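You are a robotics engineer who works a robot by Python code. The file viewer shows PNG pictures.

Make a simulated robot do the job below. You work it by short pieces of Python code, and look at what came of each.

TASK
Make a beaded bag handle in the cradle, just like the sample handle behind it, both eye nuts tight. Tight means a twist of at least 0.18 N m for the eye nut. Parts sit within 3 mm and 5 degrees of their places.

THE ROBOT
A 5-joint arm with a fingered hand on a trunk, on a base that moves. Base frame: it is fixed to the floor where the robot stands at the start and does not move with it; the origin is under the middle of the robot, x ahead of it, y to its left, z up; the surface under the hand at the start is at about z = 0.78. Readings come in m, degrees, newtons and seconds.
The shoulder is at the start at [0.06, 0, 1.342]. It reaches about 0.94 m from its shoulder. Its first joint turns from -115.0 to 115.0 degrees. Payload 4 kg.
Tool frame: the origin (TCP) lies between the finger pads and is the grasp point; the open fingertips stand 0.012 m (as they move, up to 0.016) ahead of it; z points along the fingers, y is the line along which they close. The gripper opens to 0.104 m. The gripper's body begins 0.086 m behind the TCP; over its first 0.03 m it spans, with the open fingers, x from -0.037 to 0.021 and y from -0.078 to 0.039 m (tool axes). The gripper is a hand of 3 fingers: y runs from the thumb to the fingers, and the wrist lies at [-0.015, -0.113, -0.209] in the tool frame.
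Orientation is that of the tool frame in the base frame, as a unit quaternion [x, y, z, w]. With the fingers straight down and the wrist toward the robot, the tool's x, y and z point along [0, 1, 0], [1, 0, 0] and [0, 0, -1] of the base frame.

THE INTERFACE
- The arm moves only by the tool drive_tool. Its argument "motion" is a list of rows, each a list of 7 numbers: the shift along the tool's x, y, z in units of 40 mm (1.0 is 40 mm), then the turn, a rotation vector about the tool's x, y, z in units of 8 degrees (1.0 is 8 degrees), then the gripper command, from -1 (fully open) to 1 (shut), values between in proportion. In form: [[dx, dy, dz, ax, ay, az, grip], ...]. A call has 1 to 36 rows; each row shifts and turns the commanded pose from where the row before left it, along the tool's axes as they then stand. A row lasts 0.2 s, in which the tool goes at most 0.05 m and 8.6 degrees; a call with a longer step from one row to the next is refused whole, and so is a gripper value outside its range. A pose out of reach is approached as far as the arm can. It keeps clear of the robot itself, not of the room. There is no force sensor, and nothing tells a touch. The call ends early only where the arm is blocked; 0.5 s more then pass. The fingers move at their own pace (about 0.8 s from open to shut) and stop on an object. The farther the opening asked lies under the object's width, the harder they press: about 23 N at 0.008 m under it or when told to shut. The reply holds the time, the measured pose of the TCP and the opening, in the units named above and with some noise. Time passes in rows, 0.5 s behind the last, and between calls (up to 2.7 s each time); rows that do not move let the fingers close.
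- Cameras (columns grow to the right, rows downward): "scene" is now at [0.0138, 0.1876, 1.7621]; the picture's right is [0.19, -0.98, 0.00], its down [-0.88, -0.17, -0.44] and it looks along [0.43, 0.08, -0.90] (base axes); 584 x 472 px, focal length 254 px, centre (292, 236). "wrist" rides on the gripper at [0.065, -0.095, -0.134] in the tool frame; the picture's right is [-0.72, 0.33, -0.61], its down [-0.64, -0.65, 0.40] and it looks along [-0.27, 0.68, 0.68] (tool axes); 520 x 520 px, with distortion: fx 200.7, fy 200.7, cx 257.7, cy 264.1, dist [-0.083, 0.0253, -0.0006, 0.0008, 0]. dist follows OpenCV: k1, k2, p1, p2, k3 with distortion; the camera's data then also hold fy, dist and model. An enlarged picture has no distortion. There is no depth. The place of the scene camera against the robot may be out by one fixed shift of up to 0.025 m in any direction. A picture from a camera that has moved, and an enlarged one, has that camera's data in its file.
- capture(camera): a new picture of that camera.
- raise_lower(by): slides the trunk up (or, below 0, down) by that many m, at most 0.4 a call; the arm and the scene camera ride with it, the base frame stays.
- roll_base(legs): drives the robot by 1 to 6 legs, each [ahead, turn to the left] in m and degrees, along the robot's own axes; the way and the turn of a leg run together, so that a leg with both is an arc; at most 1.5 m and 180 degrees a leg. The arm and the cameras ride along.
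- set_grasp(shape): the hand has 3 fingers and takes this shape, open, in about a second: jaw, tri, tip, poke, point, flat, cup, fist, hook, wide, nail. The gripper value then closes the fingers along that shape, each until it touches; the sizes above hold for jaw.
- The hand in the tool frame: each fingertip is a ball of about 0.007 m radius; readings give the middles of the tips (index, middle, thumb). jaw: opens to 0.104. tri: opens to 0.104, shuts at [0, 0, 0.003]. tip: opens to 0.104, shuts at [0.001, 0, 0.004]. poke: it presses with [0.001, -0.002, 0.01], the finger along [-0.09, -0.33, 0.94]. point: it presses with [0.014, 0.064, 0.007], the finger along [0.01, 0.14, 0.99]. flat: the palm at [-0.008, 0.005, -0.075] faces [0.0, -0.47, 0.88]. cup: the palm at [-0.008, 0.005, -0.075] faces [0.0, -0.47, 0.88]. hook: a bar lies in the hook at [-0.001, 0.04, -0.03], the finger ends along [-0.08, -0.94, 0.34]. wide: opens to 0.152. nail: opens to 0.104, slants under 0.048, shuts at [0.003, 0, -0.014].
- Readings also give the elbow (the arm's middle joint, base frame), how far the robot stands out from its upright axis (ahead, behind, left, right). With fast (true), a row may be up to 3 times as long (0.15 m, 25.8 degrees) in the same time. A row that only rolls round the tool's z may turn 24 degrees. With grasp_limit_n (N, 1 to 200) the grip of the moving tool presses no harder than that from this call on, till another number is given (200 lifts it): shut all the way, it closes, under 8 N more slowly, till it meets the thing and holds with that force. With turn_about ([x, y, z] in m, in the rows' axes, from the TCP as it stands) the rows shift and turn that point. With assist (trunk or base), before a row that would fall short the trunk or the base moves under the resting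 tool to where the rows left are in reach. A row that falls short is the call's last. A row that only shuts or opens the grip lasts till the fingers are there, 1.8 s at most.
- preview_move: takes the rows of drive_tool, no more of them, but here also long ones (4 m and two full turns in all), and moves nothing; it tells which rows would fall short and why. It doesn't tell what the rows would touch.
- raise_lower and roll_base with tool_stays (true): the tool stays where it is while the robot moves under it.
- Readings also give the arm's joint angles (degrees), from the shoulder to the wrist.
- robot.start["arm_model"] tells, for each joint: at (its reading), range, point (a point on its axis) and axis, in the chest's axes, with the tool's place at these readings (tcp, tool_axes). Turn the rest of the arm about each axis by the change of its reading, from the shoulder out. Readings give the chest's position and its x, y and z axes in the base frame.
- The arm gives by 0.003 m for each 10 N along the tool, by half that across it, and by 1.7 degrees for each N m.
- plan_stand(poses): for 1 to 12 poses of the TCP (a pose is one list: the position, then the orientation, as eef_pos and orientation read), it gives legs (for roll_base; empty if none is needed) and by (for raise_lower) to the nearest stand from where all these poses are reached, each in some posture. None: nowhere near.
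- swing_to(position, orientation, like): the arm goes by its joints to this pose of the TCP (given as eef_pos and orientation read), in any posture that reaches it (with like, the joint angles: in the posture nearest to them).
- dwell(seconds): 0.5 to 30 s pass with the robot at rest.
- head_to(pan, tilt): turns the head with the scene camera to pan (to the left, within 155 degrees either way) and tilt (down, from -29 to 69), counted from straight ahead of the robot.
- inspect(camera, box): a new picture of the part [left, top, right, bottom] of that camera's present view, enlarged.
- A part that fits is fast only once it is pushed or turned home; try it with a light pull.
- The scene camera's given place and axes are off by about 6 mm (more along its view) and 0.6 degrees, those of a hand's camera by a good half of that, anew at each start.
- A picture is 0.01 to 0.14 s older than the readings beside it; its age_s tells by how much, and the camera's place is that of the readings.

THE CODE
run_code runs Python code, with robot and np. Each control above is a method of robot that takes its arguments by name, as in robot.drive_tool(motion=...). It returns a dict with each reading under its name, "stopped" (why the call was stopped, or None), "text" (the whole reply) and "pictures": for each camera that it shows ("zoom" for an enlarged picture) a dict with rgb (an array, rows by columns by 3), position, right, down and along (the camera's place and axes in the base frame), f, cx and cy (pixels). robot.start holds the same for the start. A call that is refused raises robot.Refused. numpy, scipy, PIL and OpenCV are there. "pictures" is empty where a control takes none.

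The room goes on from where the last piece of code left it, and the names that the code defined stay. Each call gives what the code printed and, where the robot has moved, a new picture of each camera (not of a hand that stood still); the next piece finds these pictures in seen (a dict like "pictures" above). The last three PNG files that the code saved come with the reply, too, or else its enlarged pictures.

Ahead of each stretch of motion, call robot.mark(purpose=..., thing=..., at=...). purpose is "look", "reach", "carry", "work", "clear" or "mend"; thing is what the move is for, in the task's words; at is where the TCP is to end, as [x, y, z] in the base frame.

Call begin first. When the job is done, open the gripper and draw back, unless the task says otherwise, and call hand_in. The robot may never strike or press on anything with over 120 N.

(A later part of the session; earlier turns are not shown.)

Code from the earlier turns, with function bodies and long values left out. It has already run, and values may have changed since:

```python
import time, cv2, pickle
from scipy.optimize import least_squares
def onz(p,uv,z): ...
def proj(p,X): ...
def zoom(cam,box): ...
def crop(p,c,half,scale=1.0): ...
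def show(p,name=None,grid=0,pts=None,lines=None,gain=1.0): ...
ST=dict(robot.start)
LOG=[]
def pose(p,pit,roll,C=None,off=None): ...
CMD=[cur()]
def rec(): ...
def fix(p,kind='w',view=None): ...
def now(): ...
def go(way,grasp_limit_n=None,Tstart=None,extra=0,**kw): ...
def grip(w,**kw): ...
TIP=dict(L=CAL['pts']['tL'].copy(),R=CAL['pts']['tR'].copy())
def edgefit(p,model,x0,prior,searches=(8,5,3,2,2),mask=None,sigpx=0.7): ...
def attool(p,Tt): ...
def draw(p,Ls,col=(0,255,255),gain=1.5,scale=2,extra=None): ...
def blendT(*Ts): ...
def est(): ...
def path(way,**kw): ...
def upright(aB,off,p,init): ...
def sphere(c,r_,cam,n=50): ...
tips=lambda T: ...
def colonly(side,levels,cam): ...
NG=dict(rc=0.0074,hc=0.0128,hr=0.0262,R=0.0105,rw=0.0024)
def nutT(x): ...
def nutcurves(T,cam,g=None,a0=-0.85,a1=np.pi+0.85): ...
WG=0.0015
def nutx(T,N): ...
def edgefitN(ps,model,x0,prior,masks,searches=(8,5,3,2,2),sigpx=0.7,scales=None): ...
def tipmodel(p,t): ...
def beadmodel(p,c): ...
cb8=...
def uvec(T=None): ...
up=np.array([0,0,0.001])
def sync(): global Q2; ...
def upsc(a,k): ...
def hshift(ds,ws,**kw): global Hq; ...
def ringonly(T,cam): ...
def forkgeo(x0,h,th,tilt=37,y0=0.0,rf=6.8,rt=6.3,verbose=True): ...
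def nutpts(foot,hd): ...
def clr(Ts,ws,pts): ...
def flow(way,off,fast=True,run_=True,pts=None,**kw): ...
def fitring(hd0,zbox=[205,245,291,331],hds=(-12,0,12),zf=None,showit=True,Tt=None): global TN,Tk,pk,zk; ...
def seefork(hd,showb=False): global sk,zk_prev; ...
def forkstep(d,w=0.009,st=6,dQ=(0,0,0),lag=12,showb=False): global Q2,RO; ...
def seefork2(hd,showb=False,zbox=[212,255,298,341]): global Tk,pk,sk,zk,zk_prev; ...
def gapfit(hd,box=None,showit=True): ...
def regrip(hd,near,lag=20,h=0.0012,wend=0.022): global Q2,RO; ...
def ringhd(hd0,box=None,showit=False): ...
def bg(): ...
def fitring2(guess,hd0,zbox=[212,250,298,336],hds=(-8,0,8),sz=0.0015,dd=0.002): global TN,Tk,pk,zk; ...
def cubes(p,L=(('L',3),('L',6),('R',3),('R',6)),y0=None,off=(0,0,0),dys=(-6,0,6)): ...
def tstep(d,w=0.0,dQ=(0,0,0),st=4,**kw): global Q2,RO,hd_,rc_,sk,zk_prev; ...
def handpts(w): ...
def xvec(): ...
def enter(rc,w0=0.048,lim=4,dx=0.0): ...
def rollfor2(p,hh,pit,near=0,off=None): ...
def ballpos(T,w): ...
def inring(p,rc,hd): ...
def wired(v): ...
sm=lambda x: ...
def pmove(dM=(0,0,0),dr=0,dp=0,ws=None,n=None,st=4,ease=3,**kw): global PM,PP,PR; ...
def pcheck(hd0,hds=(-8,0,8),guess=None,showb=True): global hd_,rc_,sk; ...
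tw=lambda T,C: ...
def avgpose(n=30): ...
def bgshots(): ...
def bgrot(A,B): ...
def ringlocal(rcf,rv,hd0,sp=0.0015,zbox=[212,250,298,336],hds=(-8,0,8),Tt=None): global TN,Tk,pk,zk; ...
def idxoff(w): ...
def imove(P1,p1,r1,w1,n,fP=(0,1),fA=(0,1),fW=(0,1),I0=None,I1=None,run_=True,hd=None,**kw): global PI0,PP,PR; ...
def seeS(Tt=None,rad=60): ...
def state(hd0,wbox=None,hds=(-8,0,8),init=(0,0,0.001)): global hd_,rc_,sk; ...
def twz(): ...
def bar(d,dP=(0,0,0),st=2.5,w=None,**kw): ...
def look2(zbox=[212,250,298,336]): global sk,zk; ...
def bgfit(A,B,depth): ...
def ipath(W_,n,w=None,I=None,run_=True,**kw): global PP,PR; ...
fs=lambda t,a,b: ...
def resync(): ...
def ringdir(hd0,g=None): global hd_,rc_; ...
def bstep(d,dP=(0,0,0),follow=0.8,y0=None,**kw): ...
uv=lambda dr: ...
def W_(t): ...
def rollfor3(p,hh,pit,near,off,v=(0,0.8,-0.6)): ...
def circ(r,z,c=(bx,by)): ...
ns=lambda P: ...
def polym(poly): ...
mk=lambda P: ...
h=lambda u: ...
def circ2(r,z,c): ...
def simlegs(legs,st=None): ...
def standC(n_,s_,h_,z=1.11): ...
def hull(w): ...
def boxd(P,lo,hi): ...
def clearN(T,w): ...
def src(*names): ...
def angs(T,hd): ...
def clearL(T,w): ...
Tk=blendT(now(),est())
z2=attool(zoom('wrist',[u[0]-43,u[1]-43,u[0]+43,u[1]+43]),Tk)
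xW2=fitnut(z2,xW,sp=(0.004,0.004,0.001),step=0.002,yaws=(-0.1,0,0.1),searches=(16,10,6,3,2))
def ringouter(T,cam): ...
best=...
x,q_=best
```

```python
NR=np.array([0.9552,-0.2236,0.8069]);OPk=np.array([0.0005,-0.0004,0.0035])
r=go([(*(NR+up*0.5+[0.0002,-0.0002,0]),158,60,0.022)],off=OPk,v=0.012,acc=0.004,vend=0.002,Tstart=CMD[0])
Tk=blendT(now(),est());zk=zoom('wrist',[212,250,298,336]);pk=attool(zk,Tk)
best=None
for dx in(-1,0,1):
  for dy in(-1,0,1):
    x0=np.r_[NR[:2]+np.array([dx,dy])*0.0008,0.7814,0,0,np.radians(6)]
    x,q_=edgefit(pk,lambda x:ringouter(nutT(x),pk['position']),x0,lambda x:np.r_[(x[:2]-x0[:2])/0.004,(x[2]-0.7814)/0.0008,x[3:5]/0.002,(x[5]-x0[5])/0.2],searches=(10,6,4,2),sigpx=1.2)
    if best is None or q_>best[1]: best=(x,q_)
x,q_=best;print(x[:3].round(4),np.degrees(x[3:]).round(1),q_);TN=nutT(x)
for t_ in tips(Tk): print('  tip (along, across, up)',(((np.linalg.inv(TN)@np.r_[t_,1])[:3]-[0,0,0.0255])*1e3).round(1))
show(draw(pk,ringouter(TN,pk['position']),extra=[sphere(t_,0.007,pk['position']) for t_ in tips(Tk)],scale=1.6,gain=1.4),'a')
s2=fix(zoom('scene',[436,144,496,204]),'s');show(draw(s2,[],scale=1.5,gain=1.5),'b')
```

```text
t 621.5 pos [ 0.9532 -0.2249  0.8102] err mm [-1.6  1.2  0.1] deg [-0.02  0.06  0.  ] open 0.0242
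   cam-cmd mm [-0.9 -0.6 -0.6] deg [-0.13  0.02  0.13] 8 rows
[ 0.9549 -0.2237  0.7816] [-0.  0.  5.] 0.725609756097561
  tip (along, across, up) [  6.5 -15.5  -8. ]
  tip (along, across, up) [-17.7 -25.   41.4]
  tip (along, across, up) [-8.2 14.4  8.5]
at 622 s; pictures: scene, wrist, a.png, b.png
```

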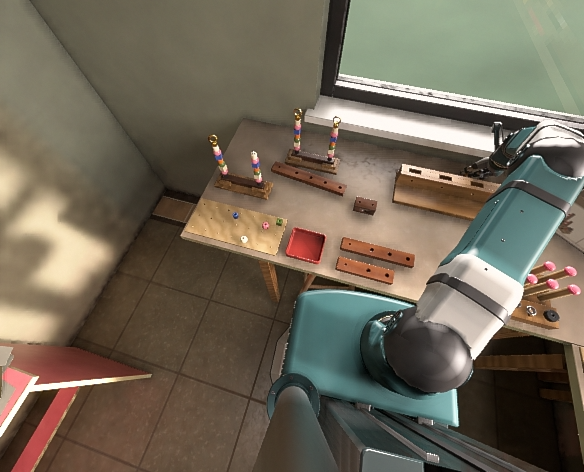

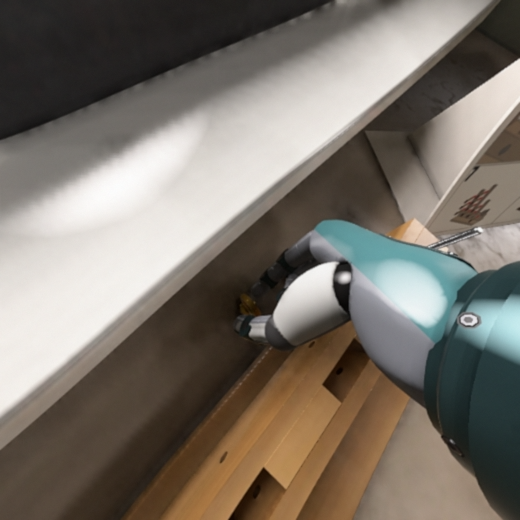

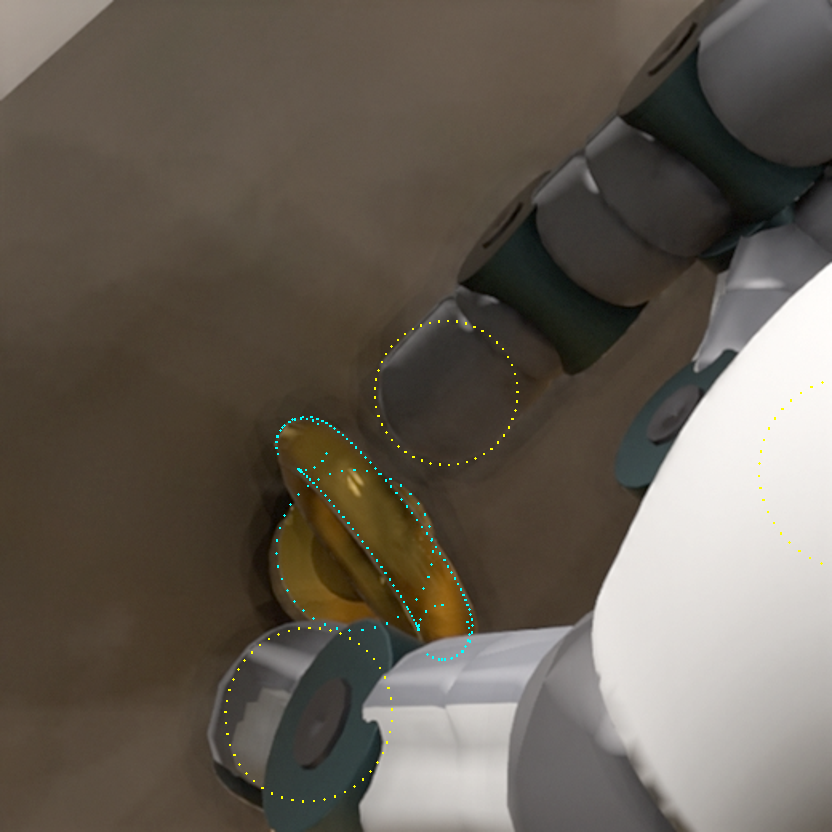

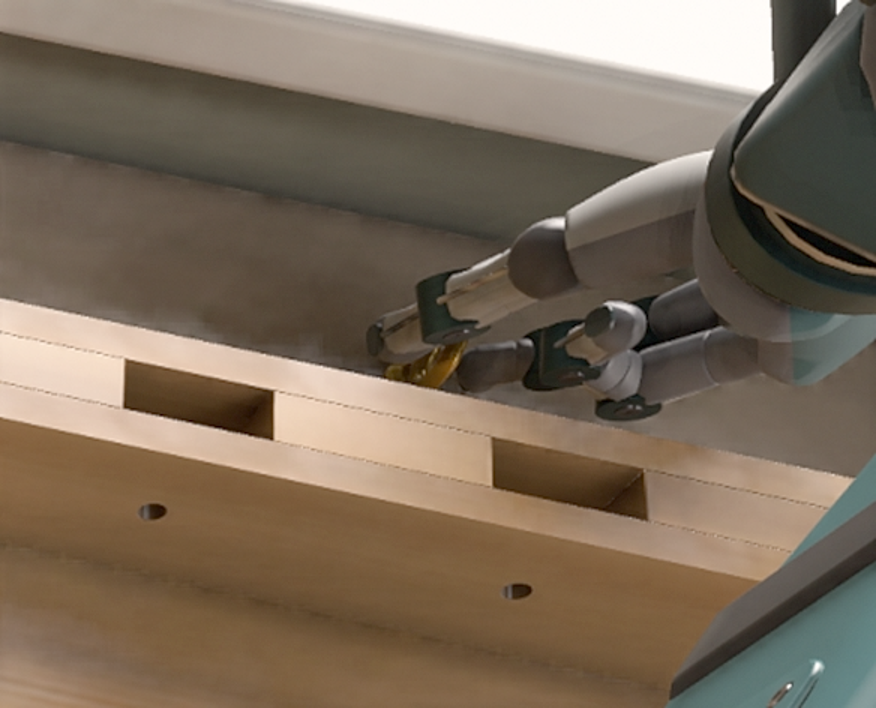

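```python
grip(WG,grasp_limit_n=4);Tk=rec()
Tk=blendT(now(),est());zk=zoom('wrist',[212,250,298,336]);pk=attool(zk,Tk)
show(draw(pk,ringouter(TN,pk['position']),extra=[sphere(t_,0.007,pk['position']) for t_ in tips(Tk)],scale=1.6,gain=1.6),'a')
s2=fix(zoom('scene',[446,154,486,194]),'s');show(draw(s2,[],scale=1.5,gain=1.5),'b')
```

```text
t 622.8 open 0.0 [[0.0016, 0.0053, 0.0047], [-0.0089, -0.0041, -0.0468], [-0.0003, -0.0075, 0.0031]] [0.9532, -0.2251, 0.8106]
at 623 s; pictures: scene, wrist, a.png, b.png
```

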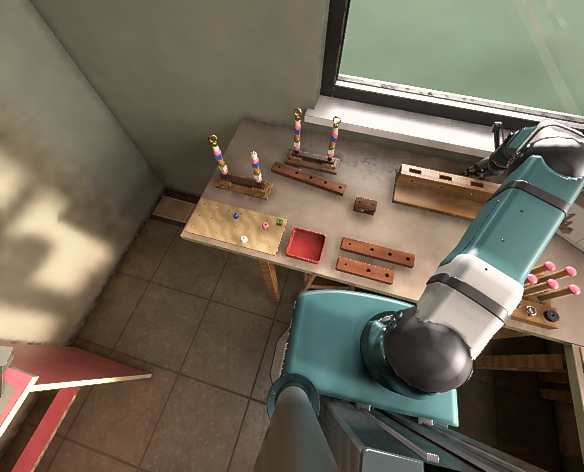

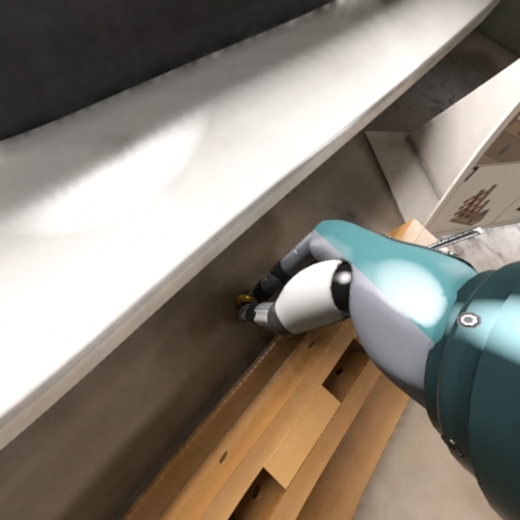

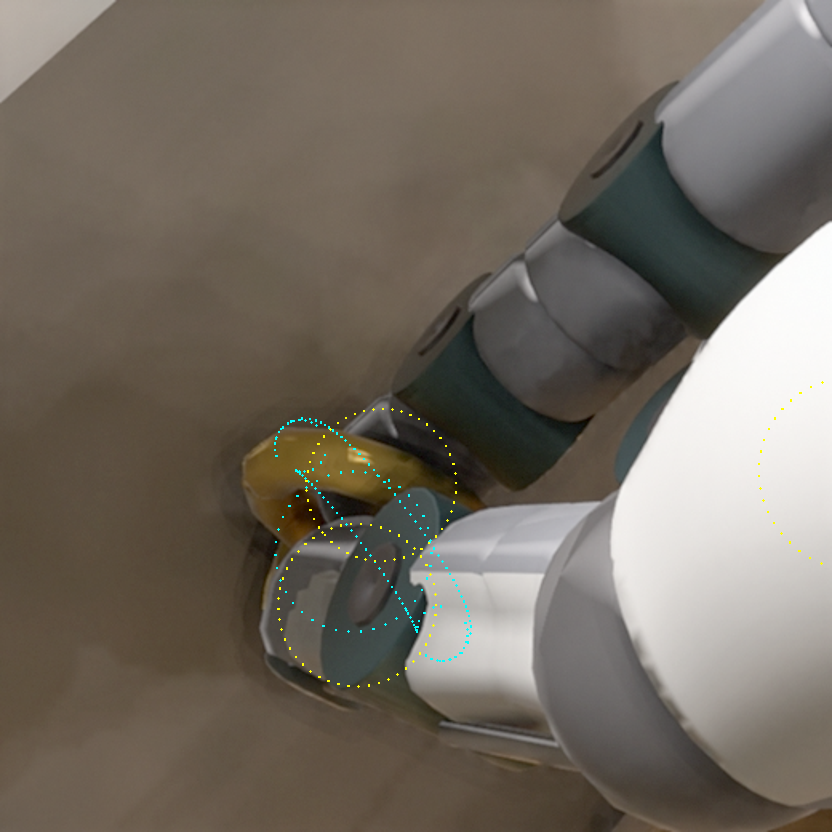

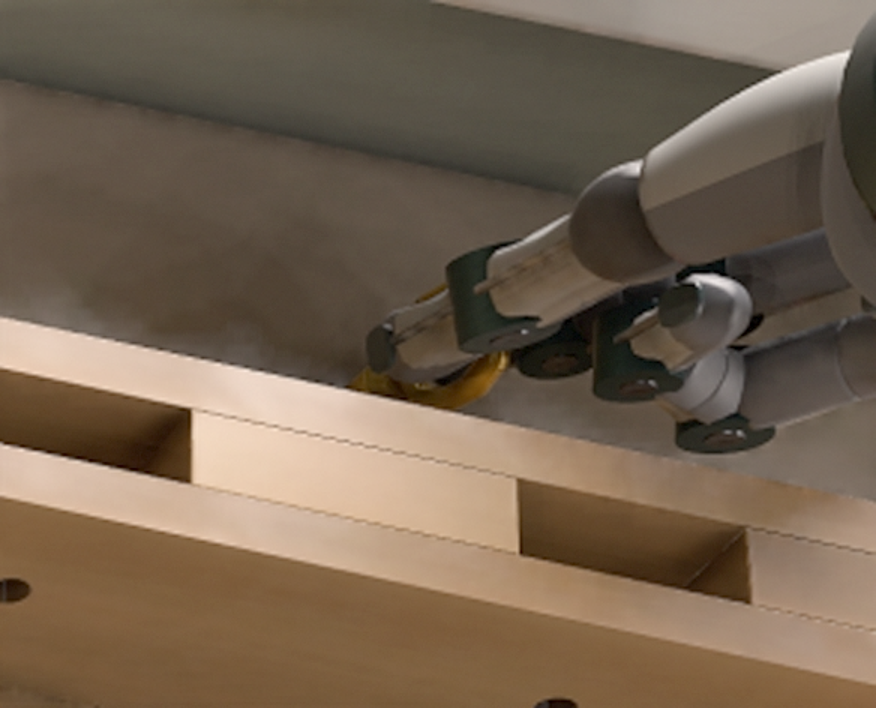

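```python
robot.mark(purpose='carry',thing='second eye nut',at=[float(v) for v in TIP['R']+up*20])
p0=(CMD[0]@np.r_[OPk,1])[:3]
r=go([(*(p0+up*115),158,60,WG)],off=OPk,v=0.02,acc=0.004,vend=0.006,Tstart=CMD[0])
Tk=blendT(now(),est());zk=zoom('wrist',[212,255,298,341]);pk=attool(zk,Tk)
sc=fix(robot.capture(camera='scene')['pictures']['scene'],'s');u=proj(sc,p0+up*105);print(u,r['fingertips'])
s2=fix(zoom('scene',[u[0]-30,u[1]-30,u[0]+30,u[1]+30]),'s');show(draw(s2,[],scale=1.5,gain=1.5),'b');show(draw(pk,[],scale=1.6,gain=1.6),'a')
```

```text
t 625.3 pos [ 0.9547 -0.2251  0.9238] err mm [-0.1  1.  -1.3] deg [-0.03  0.06 -0.01] open 0.0
   cam-cmd mm [ 0.7  0.2 -0.7] deg [-0.03  0.02  0.18] 10 rows
[485.8352 152.2289] [[0.0027, 0.0036, 0.0041], [-0.0093, -0.0033, -0.0556], [0.0, -0.0058, 0.0024]]
at 625 s; pictures: scene, wrist, b.png, a.png
```

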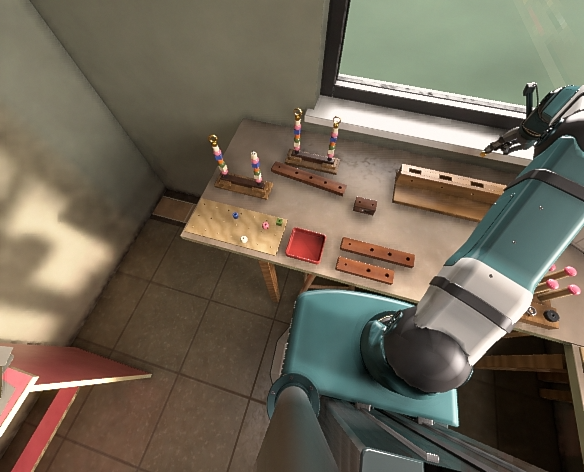

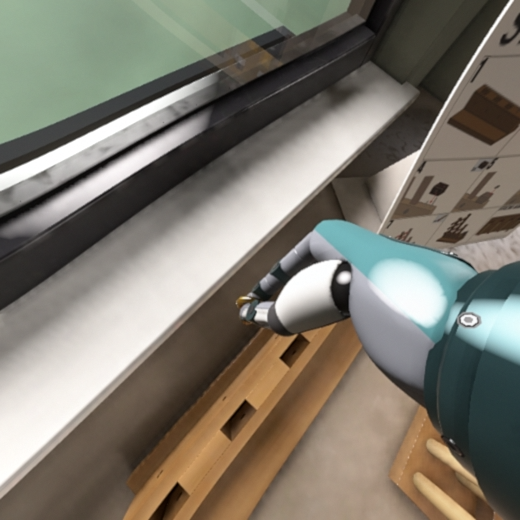

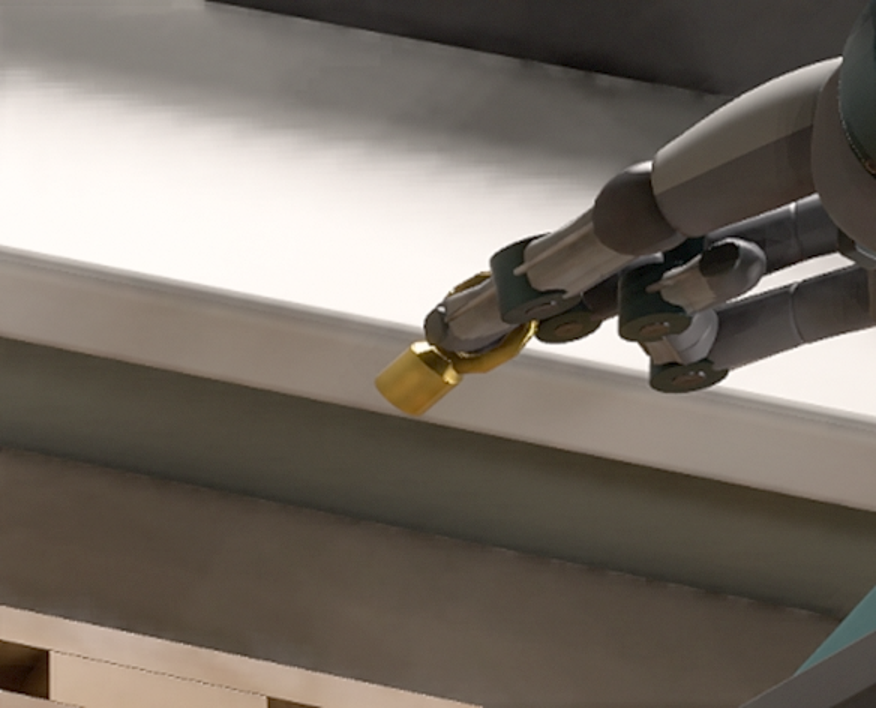

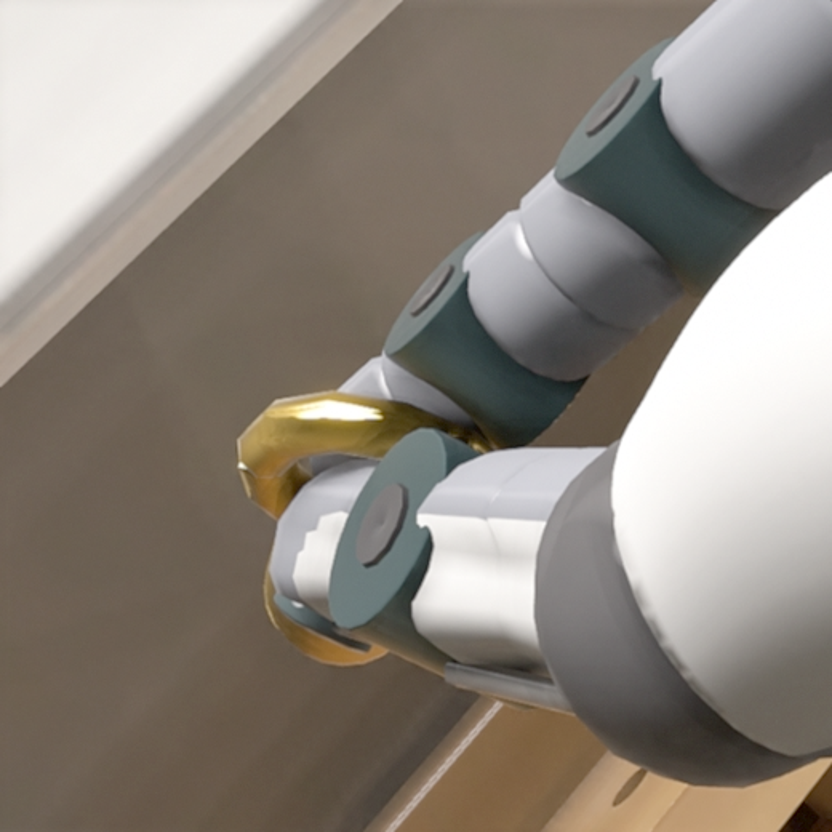

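```python
def polymask(polys,shape,scale):
    m=np.zeros(shape[:2],np.uint8)
    for P in polys: cv2.fillPoly(m,[np.round(np.array(P)/scale).astype(np.int32)],1)
    return lambda P:m[np.clip(P[:,1].round().astype(int),0,shape[0]-1),np.clip(P[:,0].round().astype(int),0,shape[1]-1)].astype(float)
mW=polymask([[(215,380),(470,370),(470,428),(410,425),(370,465),(300,480),(272,525),(215,520)],[(245,555),(272,555),(275,615),(350,655),(400,650),(380,690),(245,680)]],pk['rgb'].shape,1.6)
mS=polymask([[(360,335),(425,335),(445,355),(500,345),(525,315),(548,315),(548,380),(430,430),(360,420)],[(440,285),(480,262),(492,272),(450,296)]],s2['rgb'].shape,1.5)
def nutfull(T,cam):
    C=nutcurves(T,cam,a0=-1.1,a1=np.pi+1.1);return C
def shiftcam(p,s):
    q=dict(p);q['position']=np.array(p['position'])-np.array(p['right'])*s[0]-np.array(p['down'])*s[1];return q
def xfromc(c,rv,hd): 
    x=np.r_[0,0,0,rv,hd];x[:3]=c-nutT(x)[:3,2]*0.0255;return x
def fitheld(pk,s2,mW,mS,c0,inits,sc0=(0,0),sp=0.0015,ssp=0.004,searches=(12,8,5,3,2,2)):
    out=[]
    for rv,hd,ds in inits:
        y0=np.r_[c0,rv,hd,np.array(sc0)+ds]
        def model(y,p):
            T=nutT(xfromc(y[:3],y[3:5],y[5]));C=nutfull(T,p['position'])
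            return C if p is pk else [c+np.array(p['right'])*y[6]+np.array(p['down'])*y[7] for c in C]
        y,qs=edgefitN([pk,s2],model,y0,lambda y:np.r_[(y[:3]-c0)/sp,(y[3:6]-y0[3:6])/0.4,(y[6:]-sc0)/ssp],[mW,mS],searches=searches,sigpx=1.0,scales=[1,0.6])
        out.append((sum(qs),y,qs))
    out.sort(key=lambda o:-o[0])
    for s_,y,qs in out[:4]: print(np.round(qs,2),((y[:3]-c0)*1e3).round(1),np.degrees(y[3:6]).round(1),(y[6:]*1e3).round(1))
    return out[0][1]
tt=tips(Tk);c0=(tt[0]+tt[2])/2
print(proj(s2,c0)*1.5,proj(s2,tt[2])*1.5)
# scene shift from the thumb ball
k_=np.linalg.norm(c0-s2['position'])/s2['f'];d0=(np.array([487,325])/1.5-proj(s2,c0))*((c0-s2['position'])@s2['along'])/s2['f'];print(d0)
inits=[(np.radians([a,b]),np.radians(hd),np.zeros(2)) for a,b in((10,0),(15,-10),(10,-15),(20,-5)) for hd in(35,45)]
y=fitheld(pk,s2,mW,mS,c0,inits,sc0=d0)
xH=xfromc(y[:3],y[3:5],y[5]);TN=nutT(xH)
show(draw(pk,nutfull(TN,pk['position']),scale=1.6,gain=1.6),'a');q=shiftcam(s2,y[6:]);show(draw(crop(q,proj(q,y[:3]),100),nutfull(TN,q['position']),scale=4,gain=1.5),'b')
print('axis',TN[:3,2].round(3),'in tool',(np.linalg.inv(Tk)@TN).round(4))
```

```text
[471.3369 324.7664] [463.6976 323.283 ]
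[0.0042 0.0001]
[0.47 0.78] [ 0.2  0.1 -0.2] [ 6.4  4.1 41.4] [ 2.8 -0.2]
[0.58 0.65] [ 0.4 -0.4 -0.3] [ 8.1  4.5 47.1] [ 2.7 -0.1]
[0.52 0.63] [-0.2 -0.5 -0. ] [22.7 -2.9 37.2] [ 3.1 -1. ]
[0.47 0.59] [ 0.1 -0.7  0.2] [10.9 -9.3 40.6] [ 2.3 -0.5]
axis [ 0.07  -0.111  0.991] in tool [[ 0.9006 -0.2669  0.3432 -0.0073]
 [-0.1711 -0.9433 -0.2844  0.0062]
 [ 0.3996  0.1974 -0.8952  0.0263]
 [ 0.      0.      0.      1.    ]]
at 625 s; pictures: a.png, b.png
```

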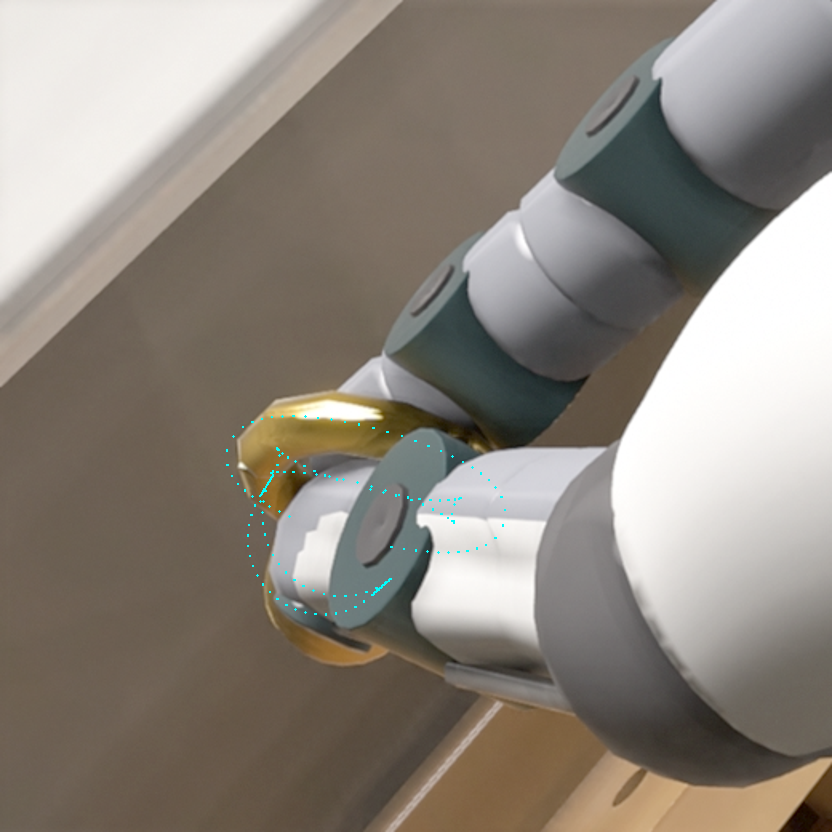

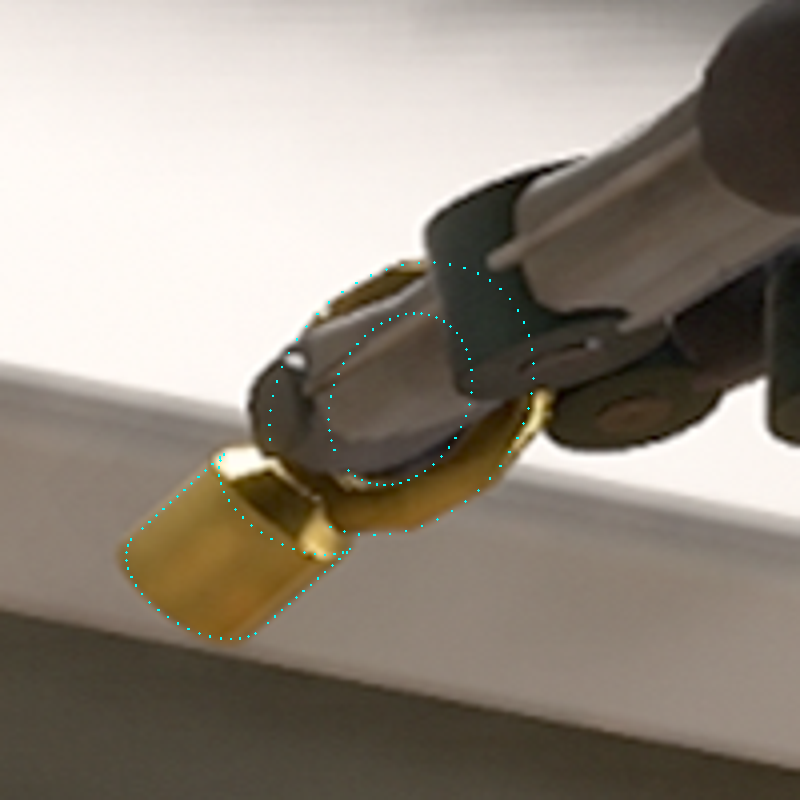

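```python
from scipy.spatial import ConvexHull
_a=np.linspace(0,2*np.pi,240,endpoint=False)
def sil(T,p,ringpts,colpts):
    o=np.array(p['position']);out=[];k=((T[:3,3]-o)@p['along'])/p['f']
    Pc=np.c_[NG['R']*np.cos(_a),0*_a,NG['hr']+NG['R']*np.sin(_a)]@T[:3,:3].T+T[:3,3]-o
    for u_ in ringpts:
        d=np.array(p['along'])+np.array(p['right'])*(u_[0]-p['cx'])/p['f']+np.array(p['down'])*(u_[1]-p['cy'])/p['f'];d/=np.linalg.norm(d)
        out.append(np.linalg.norm(np.cross(Pc,d),axis=1).min()-NG['rw'])
    b=_a[::4];Q=np.vstack([np.c_[NG['rc']*np.cos(b),NG['rc']*np.sin(b),np.full(len(b),z)] for z in(0,NG['hc'])])@T[:3,:3].T+T[:3,3];E=ConvexHull(proj(p,Q)).equations
    for u_ in colpts: out.append((E[:,:2]@u_+E[:,2]).max()*k)
    return np.array(out)
wR=np.array([(238,440),(275,400),(335,392),(400,403),(450,422),(240,470),(250,500),(275,517),(292,464),(320,455),(360,456)])/1.6
wC=np.array([(265,580),(270,615),(295,650),(345,664),(383,653)])/1.6
cS=proj(q,y[:3])-100
sC=np.array([(118,555),(140,598),(185,633),(228,644),(290,598),(348,548),(160,505),(212,460)])/4+cS
sR=np.array([(310,322),(360,278),(420,261),(550,400),(520,455),(480,497),(420,530),(370,531)])/4+cS
def silfit(views,c0,y0,sp=0.003):
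    def res(y):
        T=nutT(xfromc(y[:3],y[3:5],y[5]));r=[]
        for p,R_,C_,sg,sh_ in views: r.append(sil(T,shiftcam(p,y[6:]) if sh_ else p,R_,C_)/sg)
        return np.r_[np.concatenate(r),(y[:3]-c0)/sp,(y[6:]-y0[6:])/0.005]
    s=least_squares(res,y0,x_scale=[.001]*3+[.05]*3+[.001]*2,loss='soft_l1');cov=np.linalg.inv(s.jac.T@s.jac)
    print('cost',round(s.cost,1),'centre-tips',((s.x[:3]-c0)*1e3).round(1),'tilt, heading',np.degrees(s.x[3:6]).round(1),'+-',np.degrees(np.sqrt(np.diag(cov))[3:6]).round(1),'shift',(s.x[6:]*1e3).round(1));return s.x,s.cost
V=[(pk,wR,wC,0.0002,False),(s2,sR,sC,0.0003,True)]
res_=[silfit(V,c0,np.r_[c0,np.radians([a,b,hd]),0.003,0]) for a,b,hd in((25,0,40),(20,10,45),(15,15,50),(30,-5,35))]
y=min(res_,key=lambda o:o[1])[0]
xH=xfromc(y[:3],y[3:5],y[5]);TN=nutT(xH)
show(draw(pk,nutfull(TN,pk['position']),scale=1.6,gain=1.6),'a');q2=shiftcam(s2,y[6:]);show(draw(crop(q2,proj(q2,y[:3]),100),nutfull(TN,q2['position']),scale=4,gain=1.5),'b')
NT2=np.linalg.inv(Tk)@TN;print('axis',TN[:3,2].round(3),'in tool',NT2.round(4))
print('upright at',upright(NT2[:3,2],NT2[:3,3],TIP['R'],(150,50)))
```

```text
cost 9.7 centre-tips [-0.1 -0.5  2.9] tilt, heading [11.7 15.  42.6] +- [0.5 0.7 1.1] shift [0.7 1.2]
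cost 9.7 centre-tips [-0.1 -0.5  2.9] tilt, heading [11.7 15.  42.6] +- [0.5 0.7 1.1] shift [0.7 1.2]
cost 9.7 centre-tips [-0.1 -0.5  2.9] tilt, heading [11.7 15.  42.6] +- [0.5 0.7 1.1] shift [0.7 1.2]
cost 9.7 centre-tips [-0.1 -0.5  2.9] tilt, heading [11.7 15.  42.6] +- [0.5 0.7 1.1] shift [0.7 1.2]
axis [ 0.257 -0.201  0.945] in tool [[ 0.8655 -0.1986  0.4598 -0.0097]
 [-0.1678 -0.9799 -0.1074  0.0008]
 [ 0.4719  0.0158 -0.8815  0.0229]
 [ 0.      0.      0.      1.    ]]
upright at [140.2309  45.9253]
at 625 s; pictures: a.png, b.png
```

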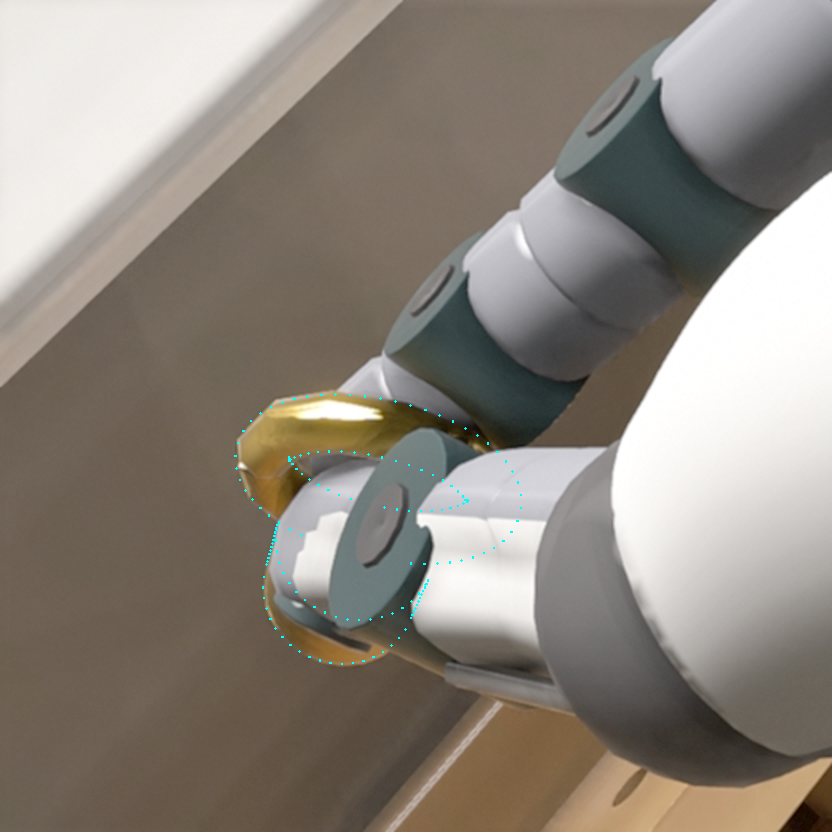

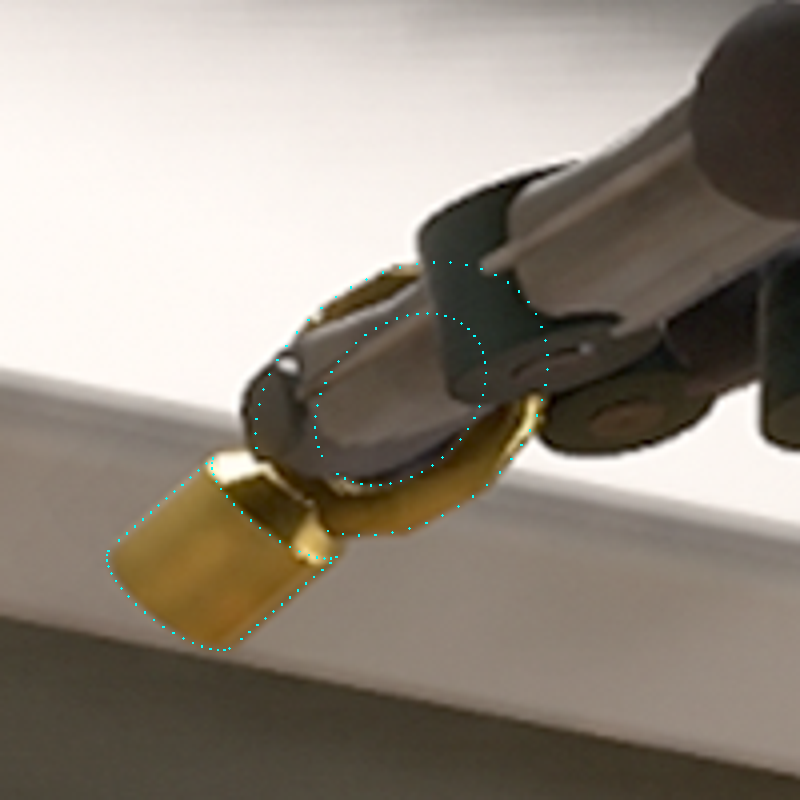

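```python
FOOT=NT2[:3,3].copy();tp=TIP['R'].copy();pr=upright(NT2[:3,2],FOOT,tp,(140,46))
p0=(CMD[0]@np.r_[FOOT,1])[:3]
print('sample rings',onz(sc,(297,113),0.983),onz(sc,(336,121),0.983))
way=[(*(p0+[-0.05,0.06,0.06]),155,58,WG),(0.70,0.17,1.04,146,50,WG),(*(tp+[0.01,-0.02,0.062]),*pr,WG),(*(tp+up*26),*pr,WG)]
Ts,gs,Y=path(way,start=np.r_[p0,158,60,WG],off=FOOT,v=0.04,acc=0.008,vend=0.005,blend=0.08)
print(len(Ts),[clearL(T,0.002) for T in Ts][-12:],[min(clearN(T,0.002).values()) for T in Ts][:8],pose(Y[-1,:3],*pr,off=FOOT)[1].round(0))
r=go(way,off=FOOT,v=0.04,acc=0.008,vend=0.005,blend=0.08,Tstart=CMD[0]);PP,PR=pr
Tk=blendT(now(),est());zk=zoom('wrist',[190,262,290,362]);pk=attool(zk,Tk);TN=Tk@NT2
show(draw(pk,nutfull(TN,pk['position']),extra=colonly('R',(5,7),pk['position']),scale=1.6,gain=1.6),'a')
sk=fix(zoom('scene',[205,112,295,202]),'s');show(draw(sk,[],scale=1.7,gain=1.4),'b');print(r['fingertips'])
```

```text
sample rings [0.7357 0.3471 0.983 ] [0.7639 0.2266 0.983 ]
26 [363, 325, 287, 250, 215, 185, 160, 140, 125, 114, 108, 105] [51.0, 60.0, 74.0, 92.0, 113.0, 129.0, 142.0, 150.0] [-38.  25. 105.  10.  46.]
t 631.0 pos [0.5471 0.3885 1.0207] err mm [-2.2  0.1  0.9] deg [-0.21  0.07  0.09] open 0.0
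   cam-cmd mm [-0.9  1.5 -0.3] deg [-0.07  0.08  0.11] 26 rows
[[0.0027, 0.0036, 0.0041], [-0.0093, -0.0033, -0.0556], [0.0, -0.0058, 0.0024]]
at 631 s; pictures: scene, wrist, a.png, b.png
```

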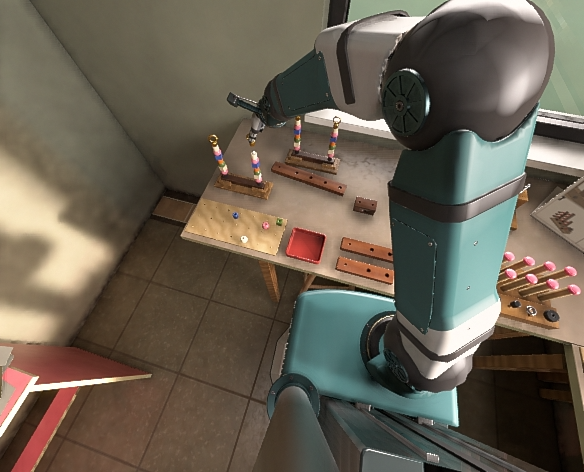

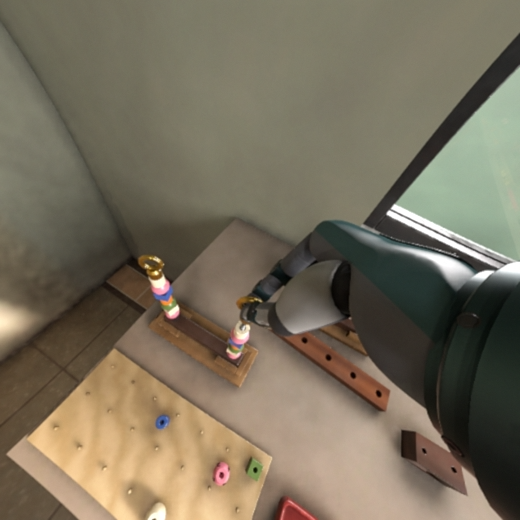

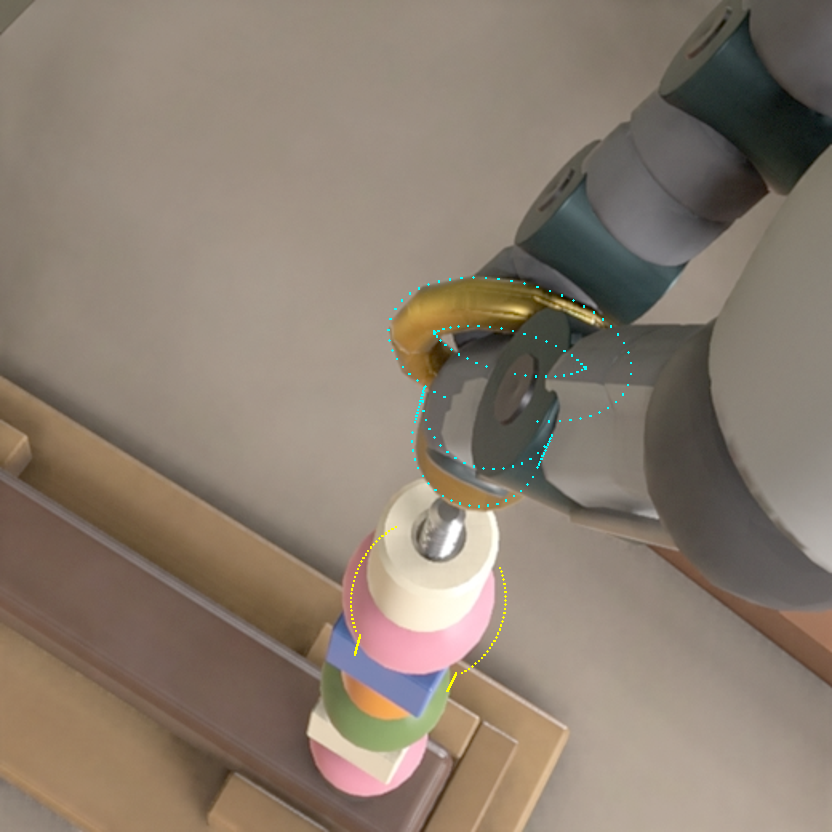

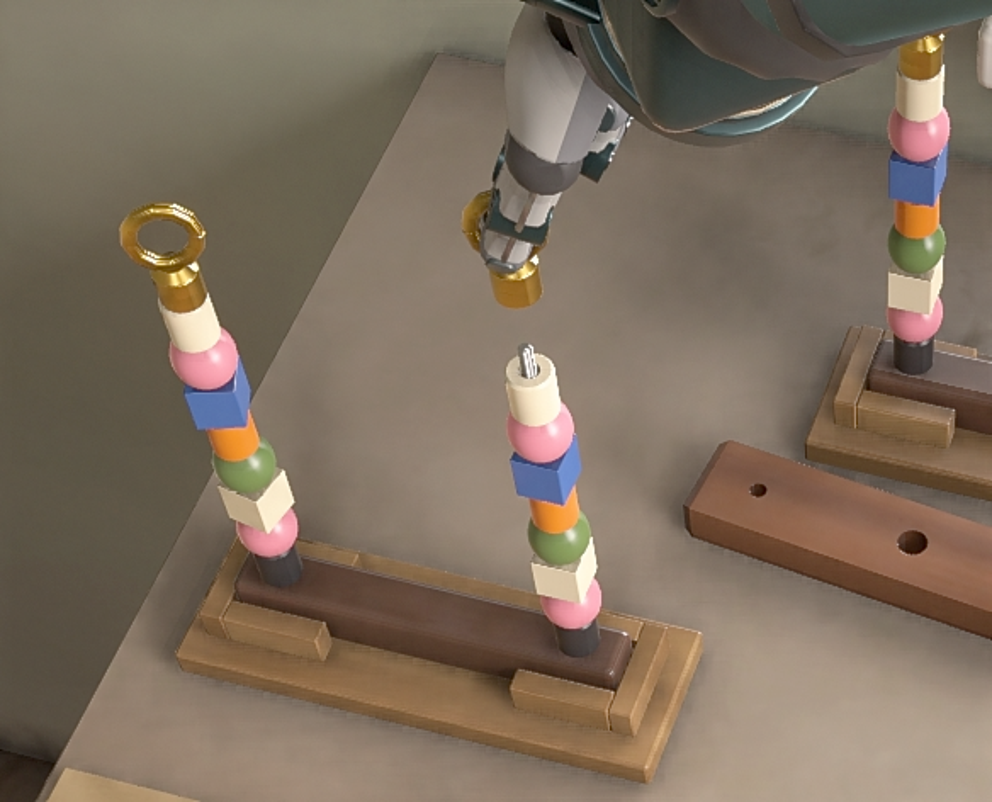

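```python
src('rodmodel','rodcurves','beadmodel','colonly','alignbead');print(cb8,NG)
zk2=zoom('wrist',[222,300,266,344]);pk2=attool(zk2,Tk);show(draw(pk2,tipmodel(pk2,tp),extra=nutfull(TN,pk2['position']),scale=1.7,gain=1.3),'a')
sk2=fix(zoom('scene',[237,128,269,160]),'s');show(draw(sk2,tipmodel(sk2,tp),extra=nutfull(TN,sk2['position']),scale=1.7,gain=1.3),'b')
```

```text
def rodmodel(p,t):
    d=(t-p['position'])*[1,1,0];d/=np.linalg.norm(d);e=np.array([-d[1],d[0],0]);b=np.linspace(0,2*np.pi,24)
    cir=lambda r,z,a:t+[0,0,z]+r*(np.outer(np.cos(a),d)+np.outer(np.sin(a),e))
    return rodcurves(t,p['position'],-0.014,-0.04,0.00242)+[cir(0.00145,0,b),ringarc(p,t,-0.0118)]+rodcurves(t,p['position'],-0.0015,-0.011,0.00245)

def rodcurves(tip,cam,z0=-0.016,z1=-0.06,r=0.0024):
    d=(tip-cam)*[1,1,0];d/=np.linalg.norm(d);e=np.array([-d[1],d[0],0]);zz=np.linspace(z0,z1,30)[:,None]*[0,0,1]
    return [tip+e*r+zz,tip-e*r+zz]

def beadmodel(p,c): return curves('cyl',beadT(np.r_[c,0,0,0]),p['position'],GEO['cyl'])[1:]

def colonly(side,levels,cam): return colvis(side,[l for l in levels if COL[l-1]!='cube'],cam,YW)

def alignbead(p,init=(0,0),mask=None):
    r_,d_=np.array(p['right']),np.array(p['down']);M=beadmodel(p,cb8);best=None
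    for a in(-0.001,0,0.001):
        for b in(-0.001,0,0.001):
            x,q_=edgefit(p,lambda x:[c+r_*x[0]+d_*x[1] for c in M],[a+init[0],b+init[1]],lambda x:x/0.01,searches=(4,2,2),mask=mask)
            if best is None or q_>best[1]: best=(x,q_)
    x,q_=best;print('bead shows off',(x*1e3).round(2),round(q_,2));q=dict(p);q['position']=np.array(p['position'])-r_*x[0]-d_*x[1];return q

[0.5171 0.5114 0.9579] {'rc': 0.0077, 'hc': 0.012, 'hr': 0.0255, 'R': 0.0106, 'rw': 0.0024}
at 631 s; pictures: a.png, b.png
```

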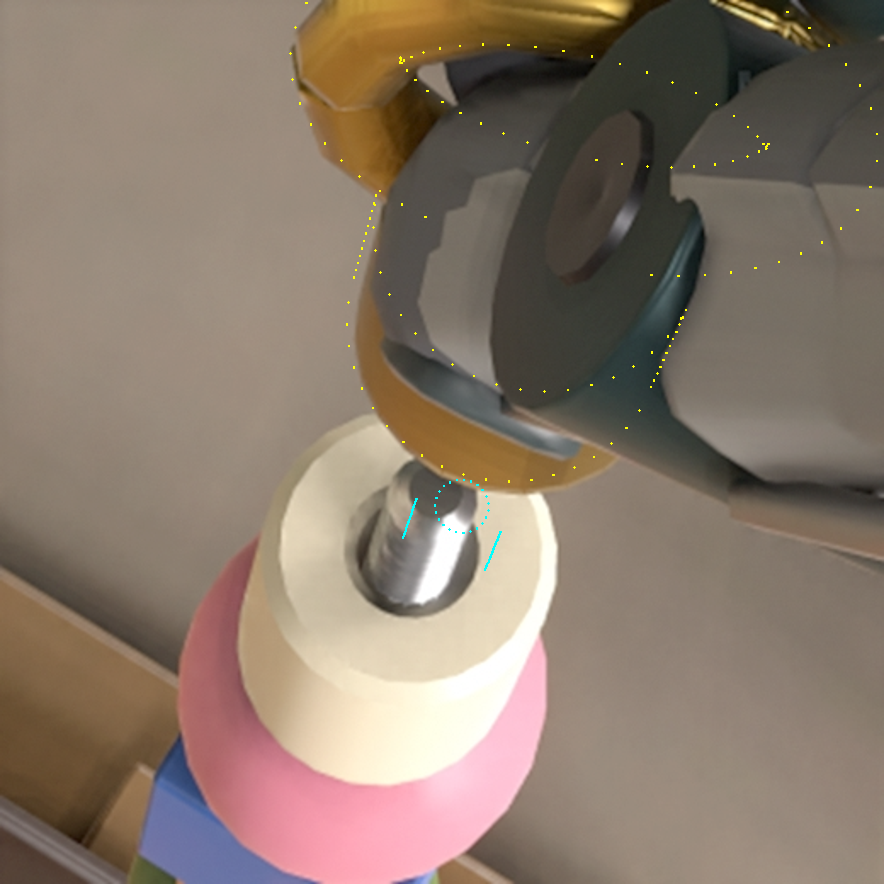

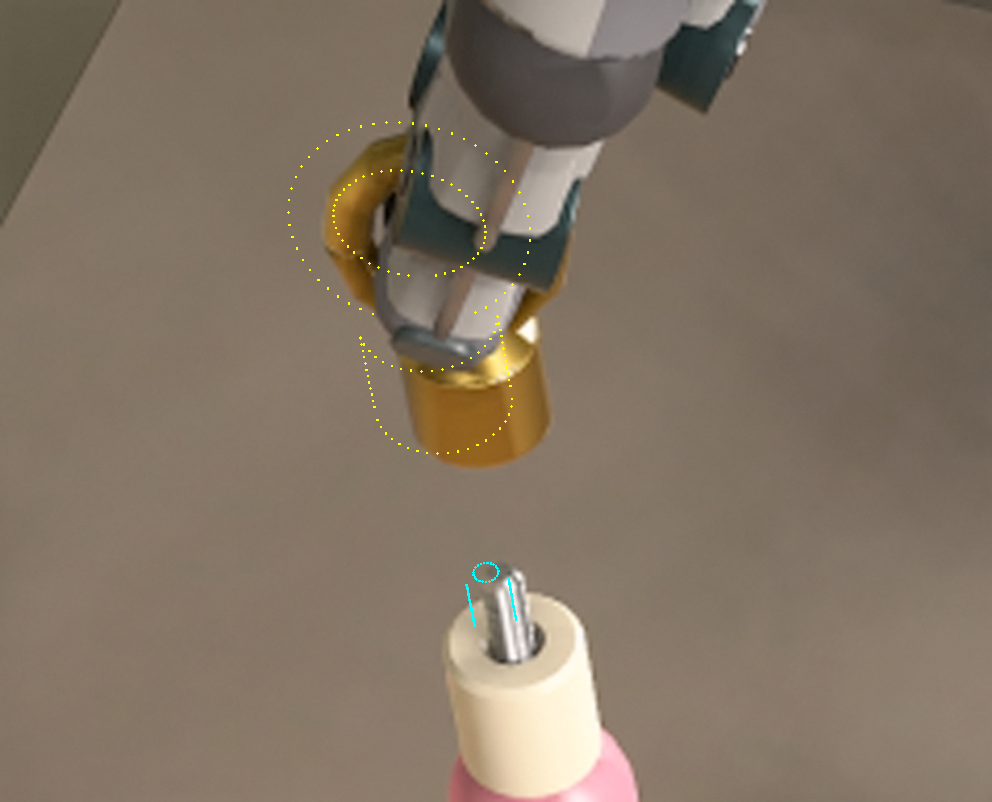

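```python
def jointfit(views,tipobs,y0,t0,sz=0.001):
    def res(v):
        y=v[:8];t=v[8:];T=nutT(xfromc(y[:3],y[3:5],y[5]));r=[]
        for p,R_,C_,sg,sh_ in views: r.append(sil(T,shiftcam(p,y[6:]) if sh_ else p,R_,C_)/sg)
        for p,u_,sg,sh_ in tipobs:
            q=shiftcam(p,y[6:]) if sh_ else p;r.append((proj(q,t)-u_)*((t-q['position'])@q['along'])/q['f']/sg)
        return np.r_[np.concatenate(r),(y[:3]-y0[:3])/0.001,(y[6:]-y0[6:])/0.005,(t[2]-t0[2])/sz]
    s=least_squares(res,np.r_[y0,t0],x_scale=[.001]*3+[.05]*3+[.001]*5,loss='soft_l1');v=s.x;x=xfromc(v[:3],v[3:5],v[5]);cov=np.linalg.inv(s.jac.T@s.jac)
    print('cost',round(s.cost,1),'centre moved',((v[:3]-y0[:3])*1e3).round(1),'tilt, heading',np.degrees(v[3:6]).round(1),'+-',np.degrees(np.sqrt(np.diag(cov))[3:6]).round(1),'shift',(v[6:8]*1e3).round(1),'tip',v[8:].round(4),'foot-tip',((x[:3]-v[8:])*1e3).round(2));return v[:8],v[8:],x
wR2=np.array([(293,45),(300,88),(322,155),(380,193),(315,0),(420,66),(480,52),(560,56)])/1.7;wC2=np.array([(357,320),(360,375),(385,425),(430,468),(490,490),(550,488),(612,461)])/1.7
wR3=np.array([(420,289),(480,277),(540,290),(600,318)])/1.6
sR2=np.array([(325,225),(335,180),(365,147),(403,135),(345,285),(372,305),(568,250),(560,290),(376,215)])/1.7;sC2=np.array([(403,365),(411,415),(425,448),(478,466),(530,452),(550,415),(540,340)])/1.7
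xq=nutx(Tk,NT2);y0=np.r_[(TN@[0,0,0.0255,1])[:3],xq[3:6],0.004,0.001]
y,tR,xH=jointfit([(pk2,wR2,wC2,0.0002,False),(pk,wR3,[],0.0003,False),(sk2,sR2,sC2,0.0002,True)],[(pk2,np.array([437,491])/1.7,0.0002,False),(sk2,np.array([503,574])/1.7,0.0002,True)],y0,tp)
TN=nutT(xH);q2=shiftcam(sk2,y[6:])
show(draw(pk2,tipmodel(pk2,tR)+beadmodel(pk2,tR-up*11.3),extra=nutfull(TN,pk2['position']),scale=1.7,gain=1.3),'a');show(draw(q2,tipmodel(q2,tR)+beadmodel(q2,tR-up*11.3),extra=nutfull(TN,q2['position']),scale=1.7,gain=1.3),'b')
NT3=np.linalg.inv(Tk)@TN;print(NT3.round(4),upright(NT3[:3,2],NT3[:3,3],tR,(140,46)),(Tk[:3,3]-CMD[0][:3,3])*1e3)
```

```text
cost 12.0 centre moved [-0.  -0.2 -0.3] tilt, heading [ -1.    0.2 120.4] +- [0.4 0.3 1.2] shift [3.8 0.9] tip [0.5462 0.3911 0.97  ] foot-tip [-0.04 -1.22 24.82]
[[ 0.8602 -0.1907  0.4729 -0.0104]
 [-0.1631 -0.9816 -0.099   0.0005]
 [ 0.4831  0.008  -0.8755  0.0229]
 [ 0.      0.      0.      1.    ]] [139.3589  46.5475] [-0.6392  0.9564 -0.0072]
at 631 s; pictures: a.png, b.png
```

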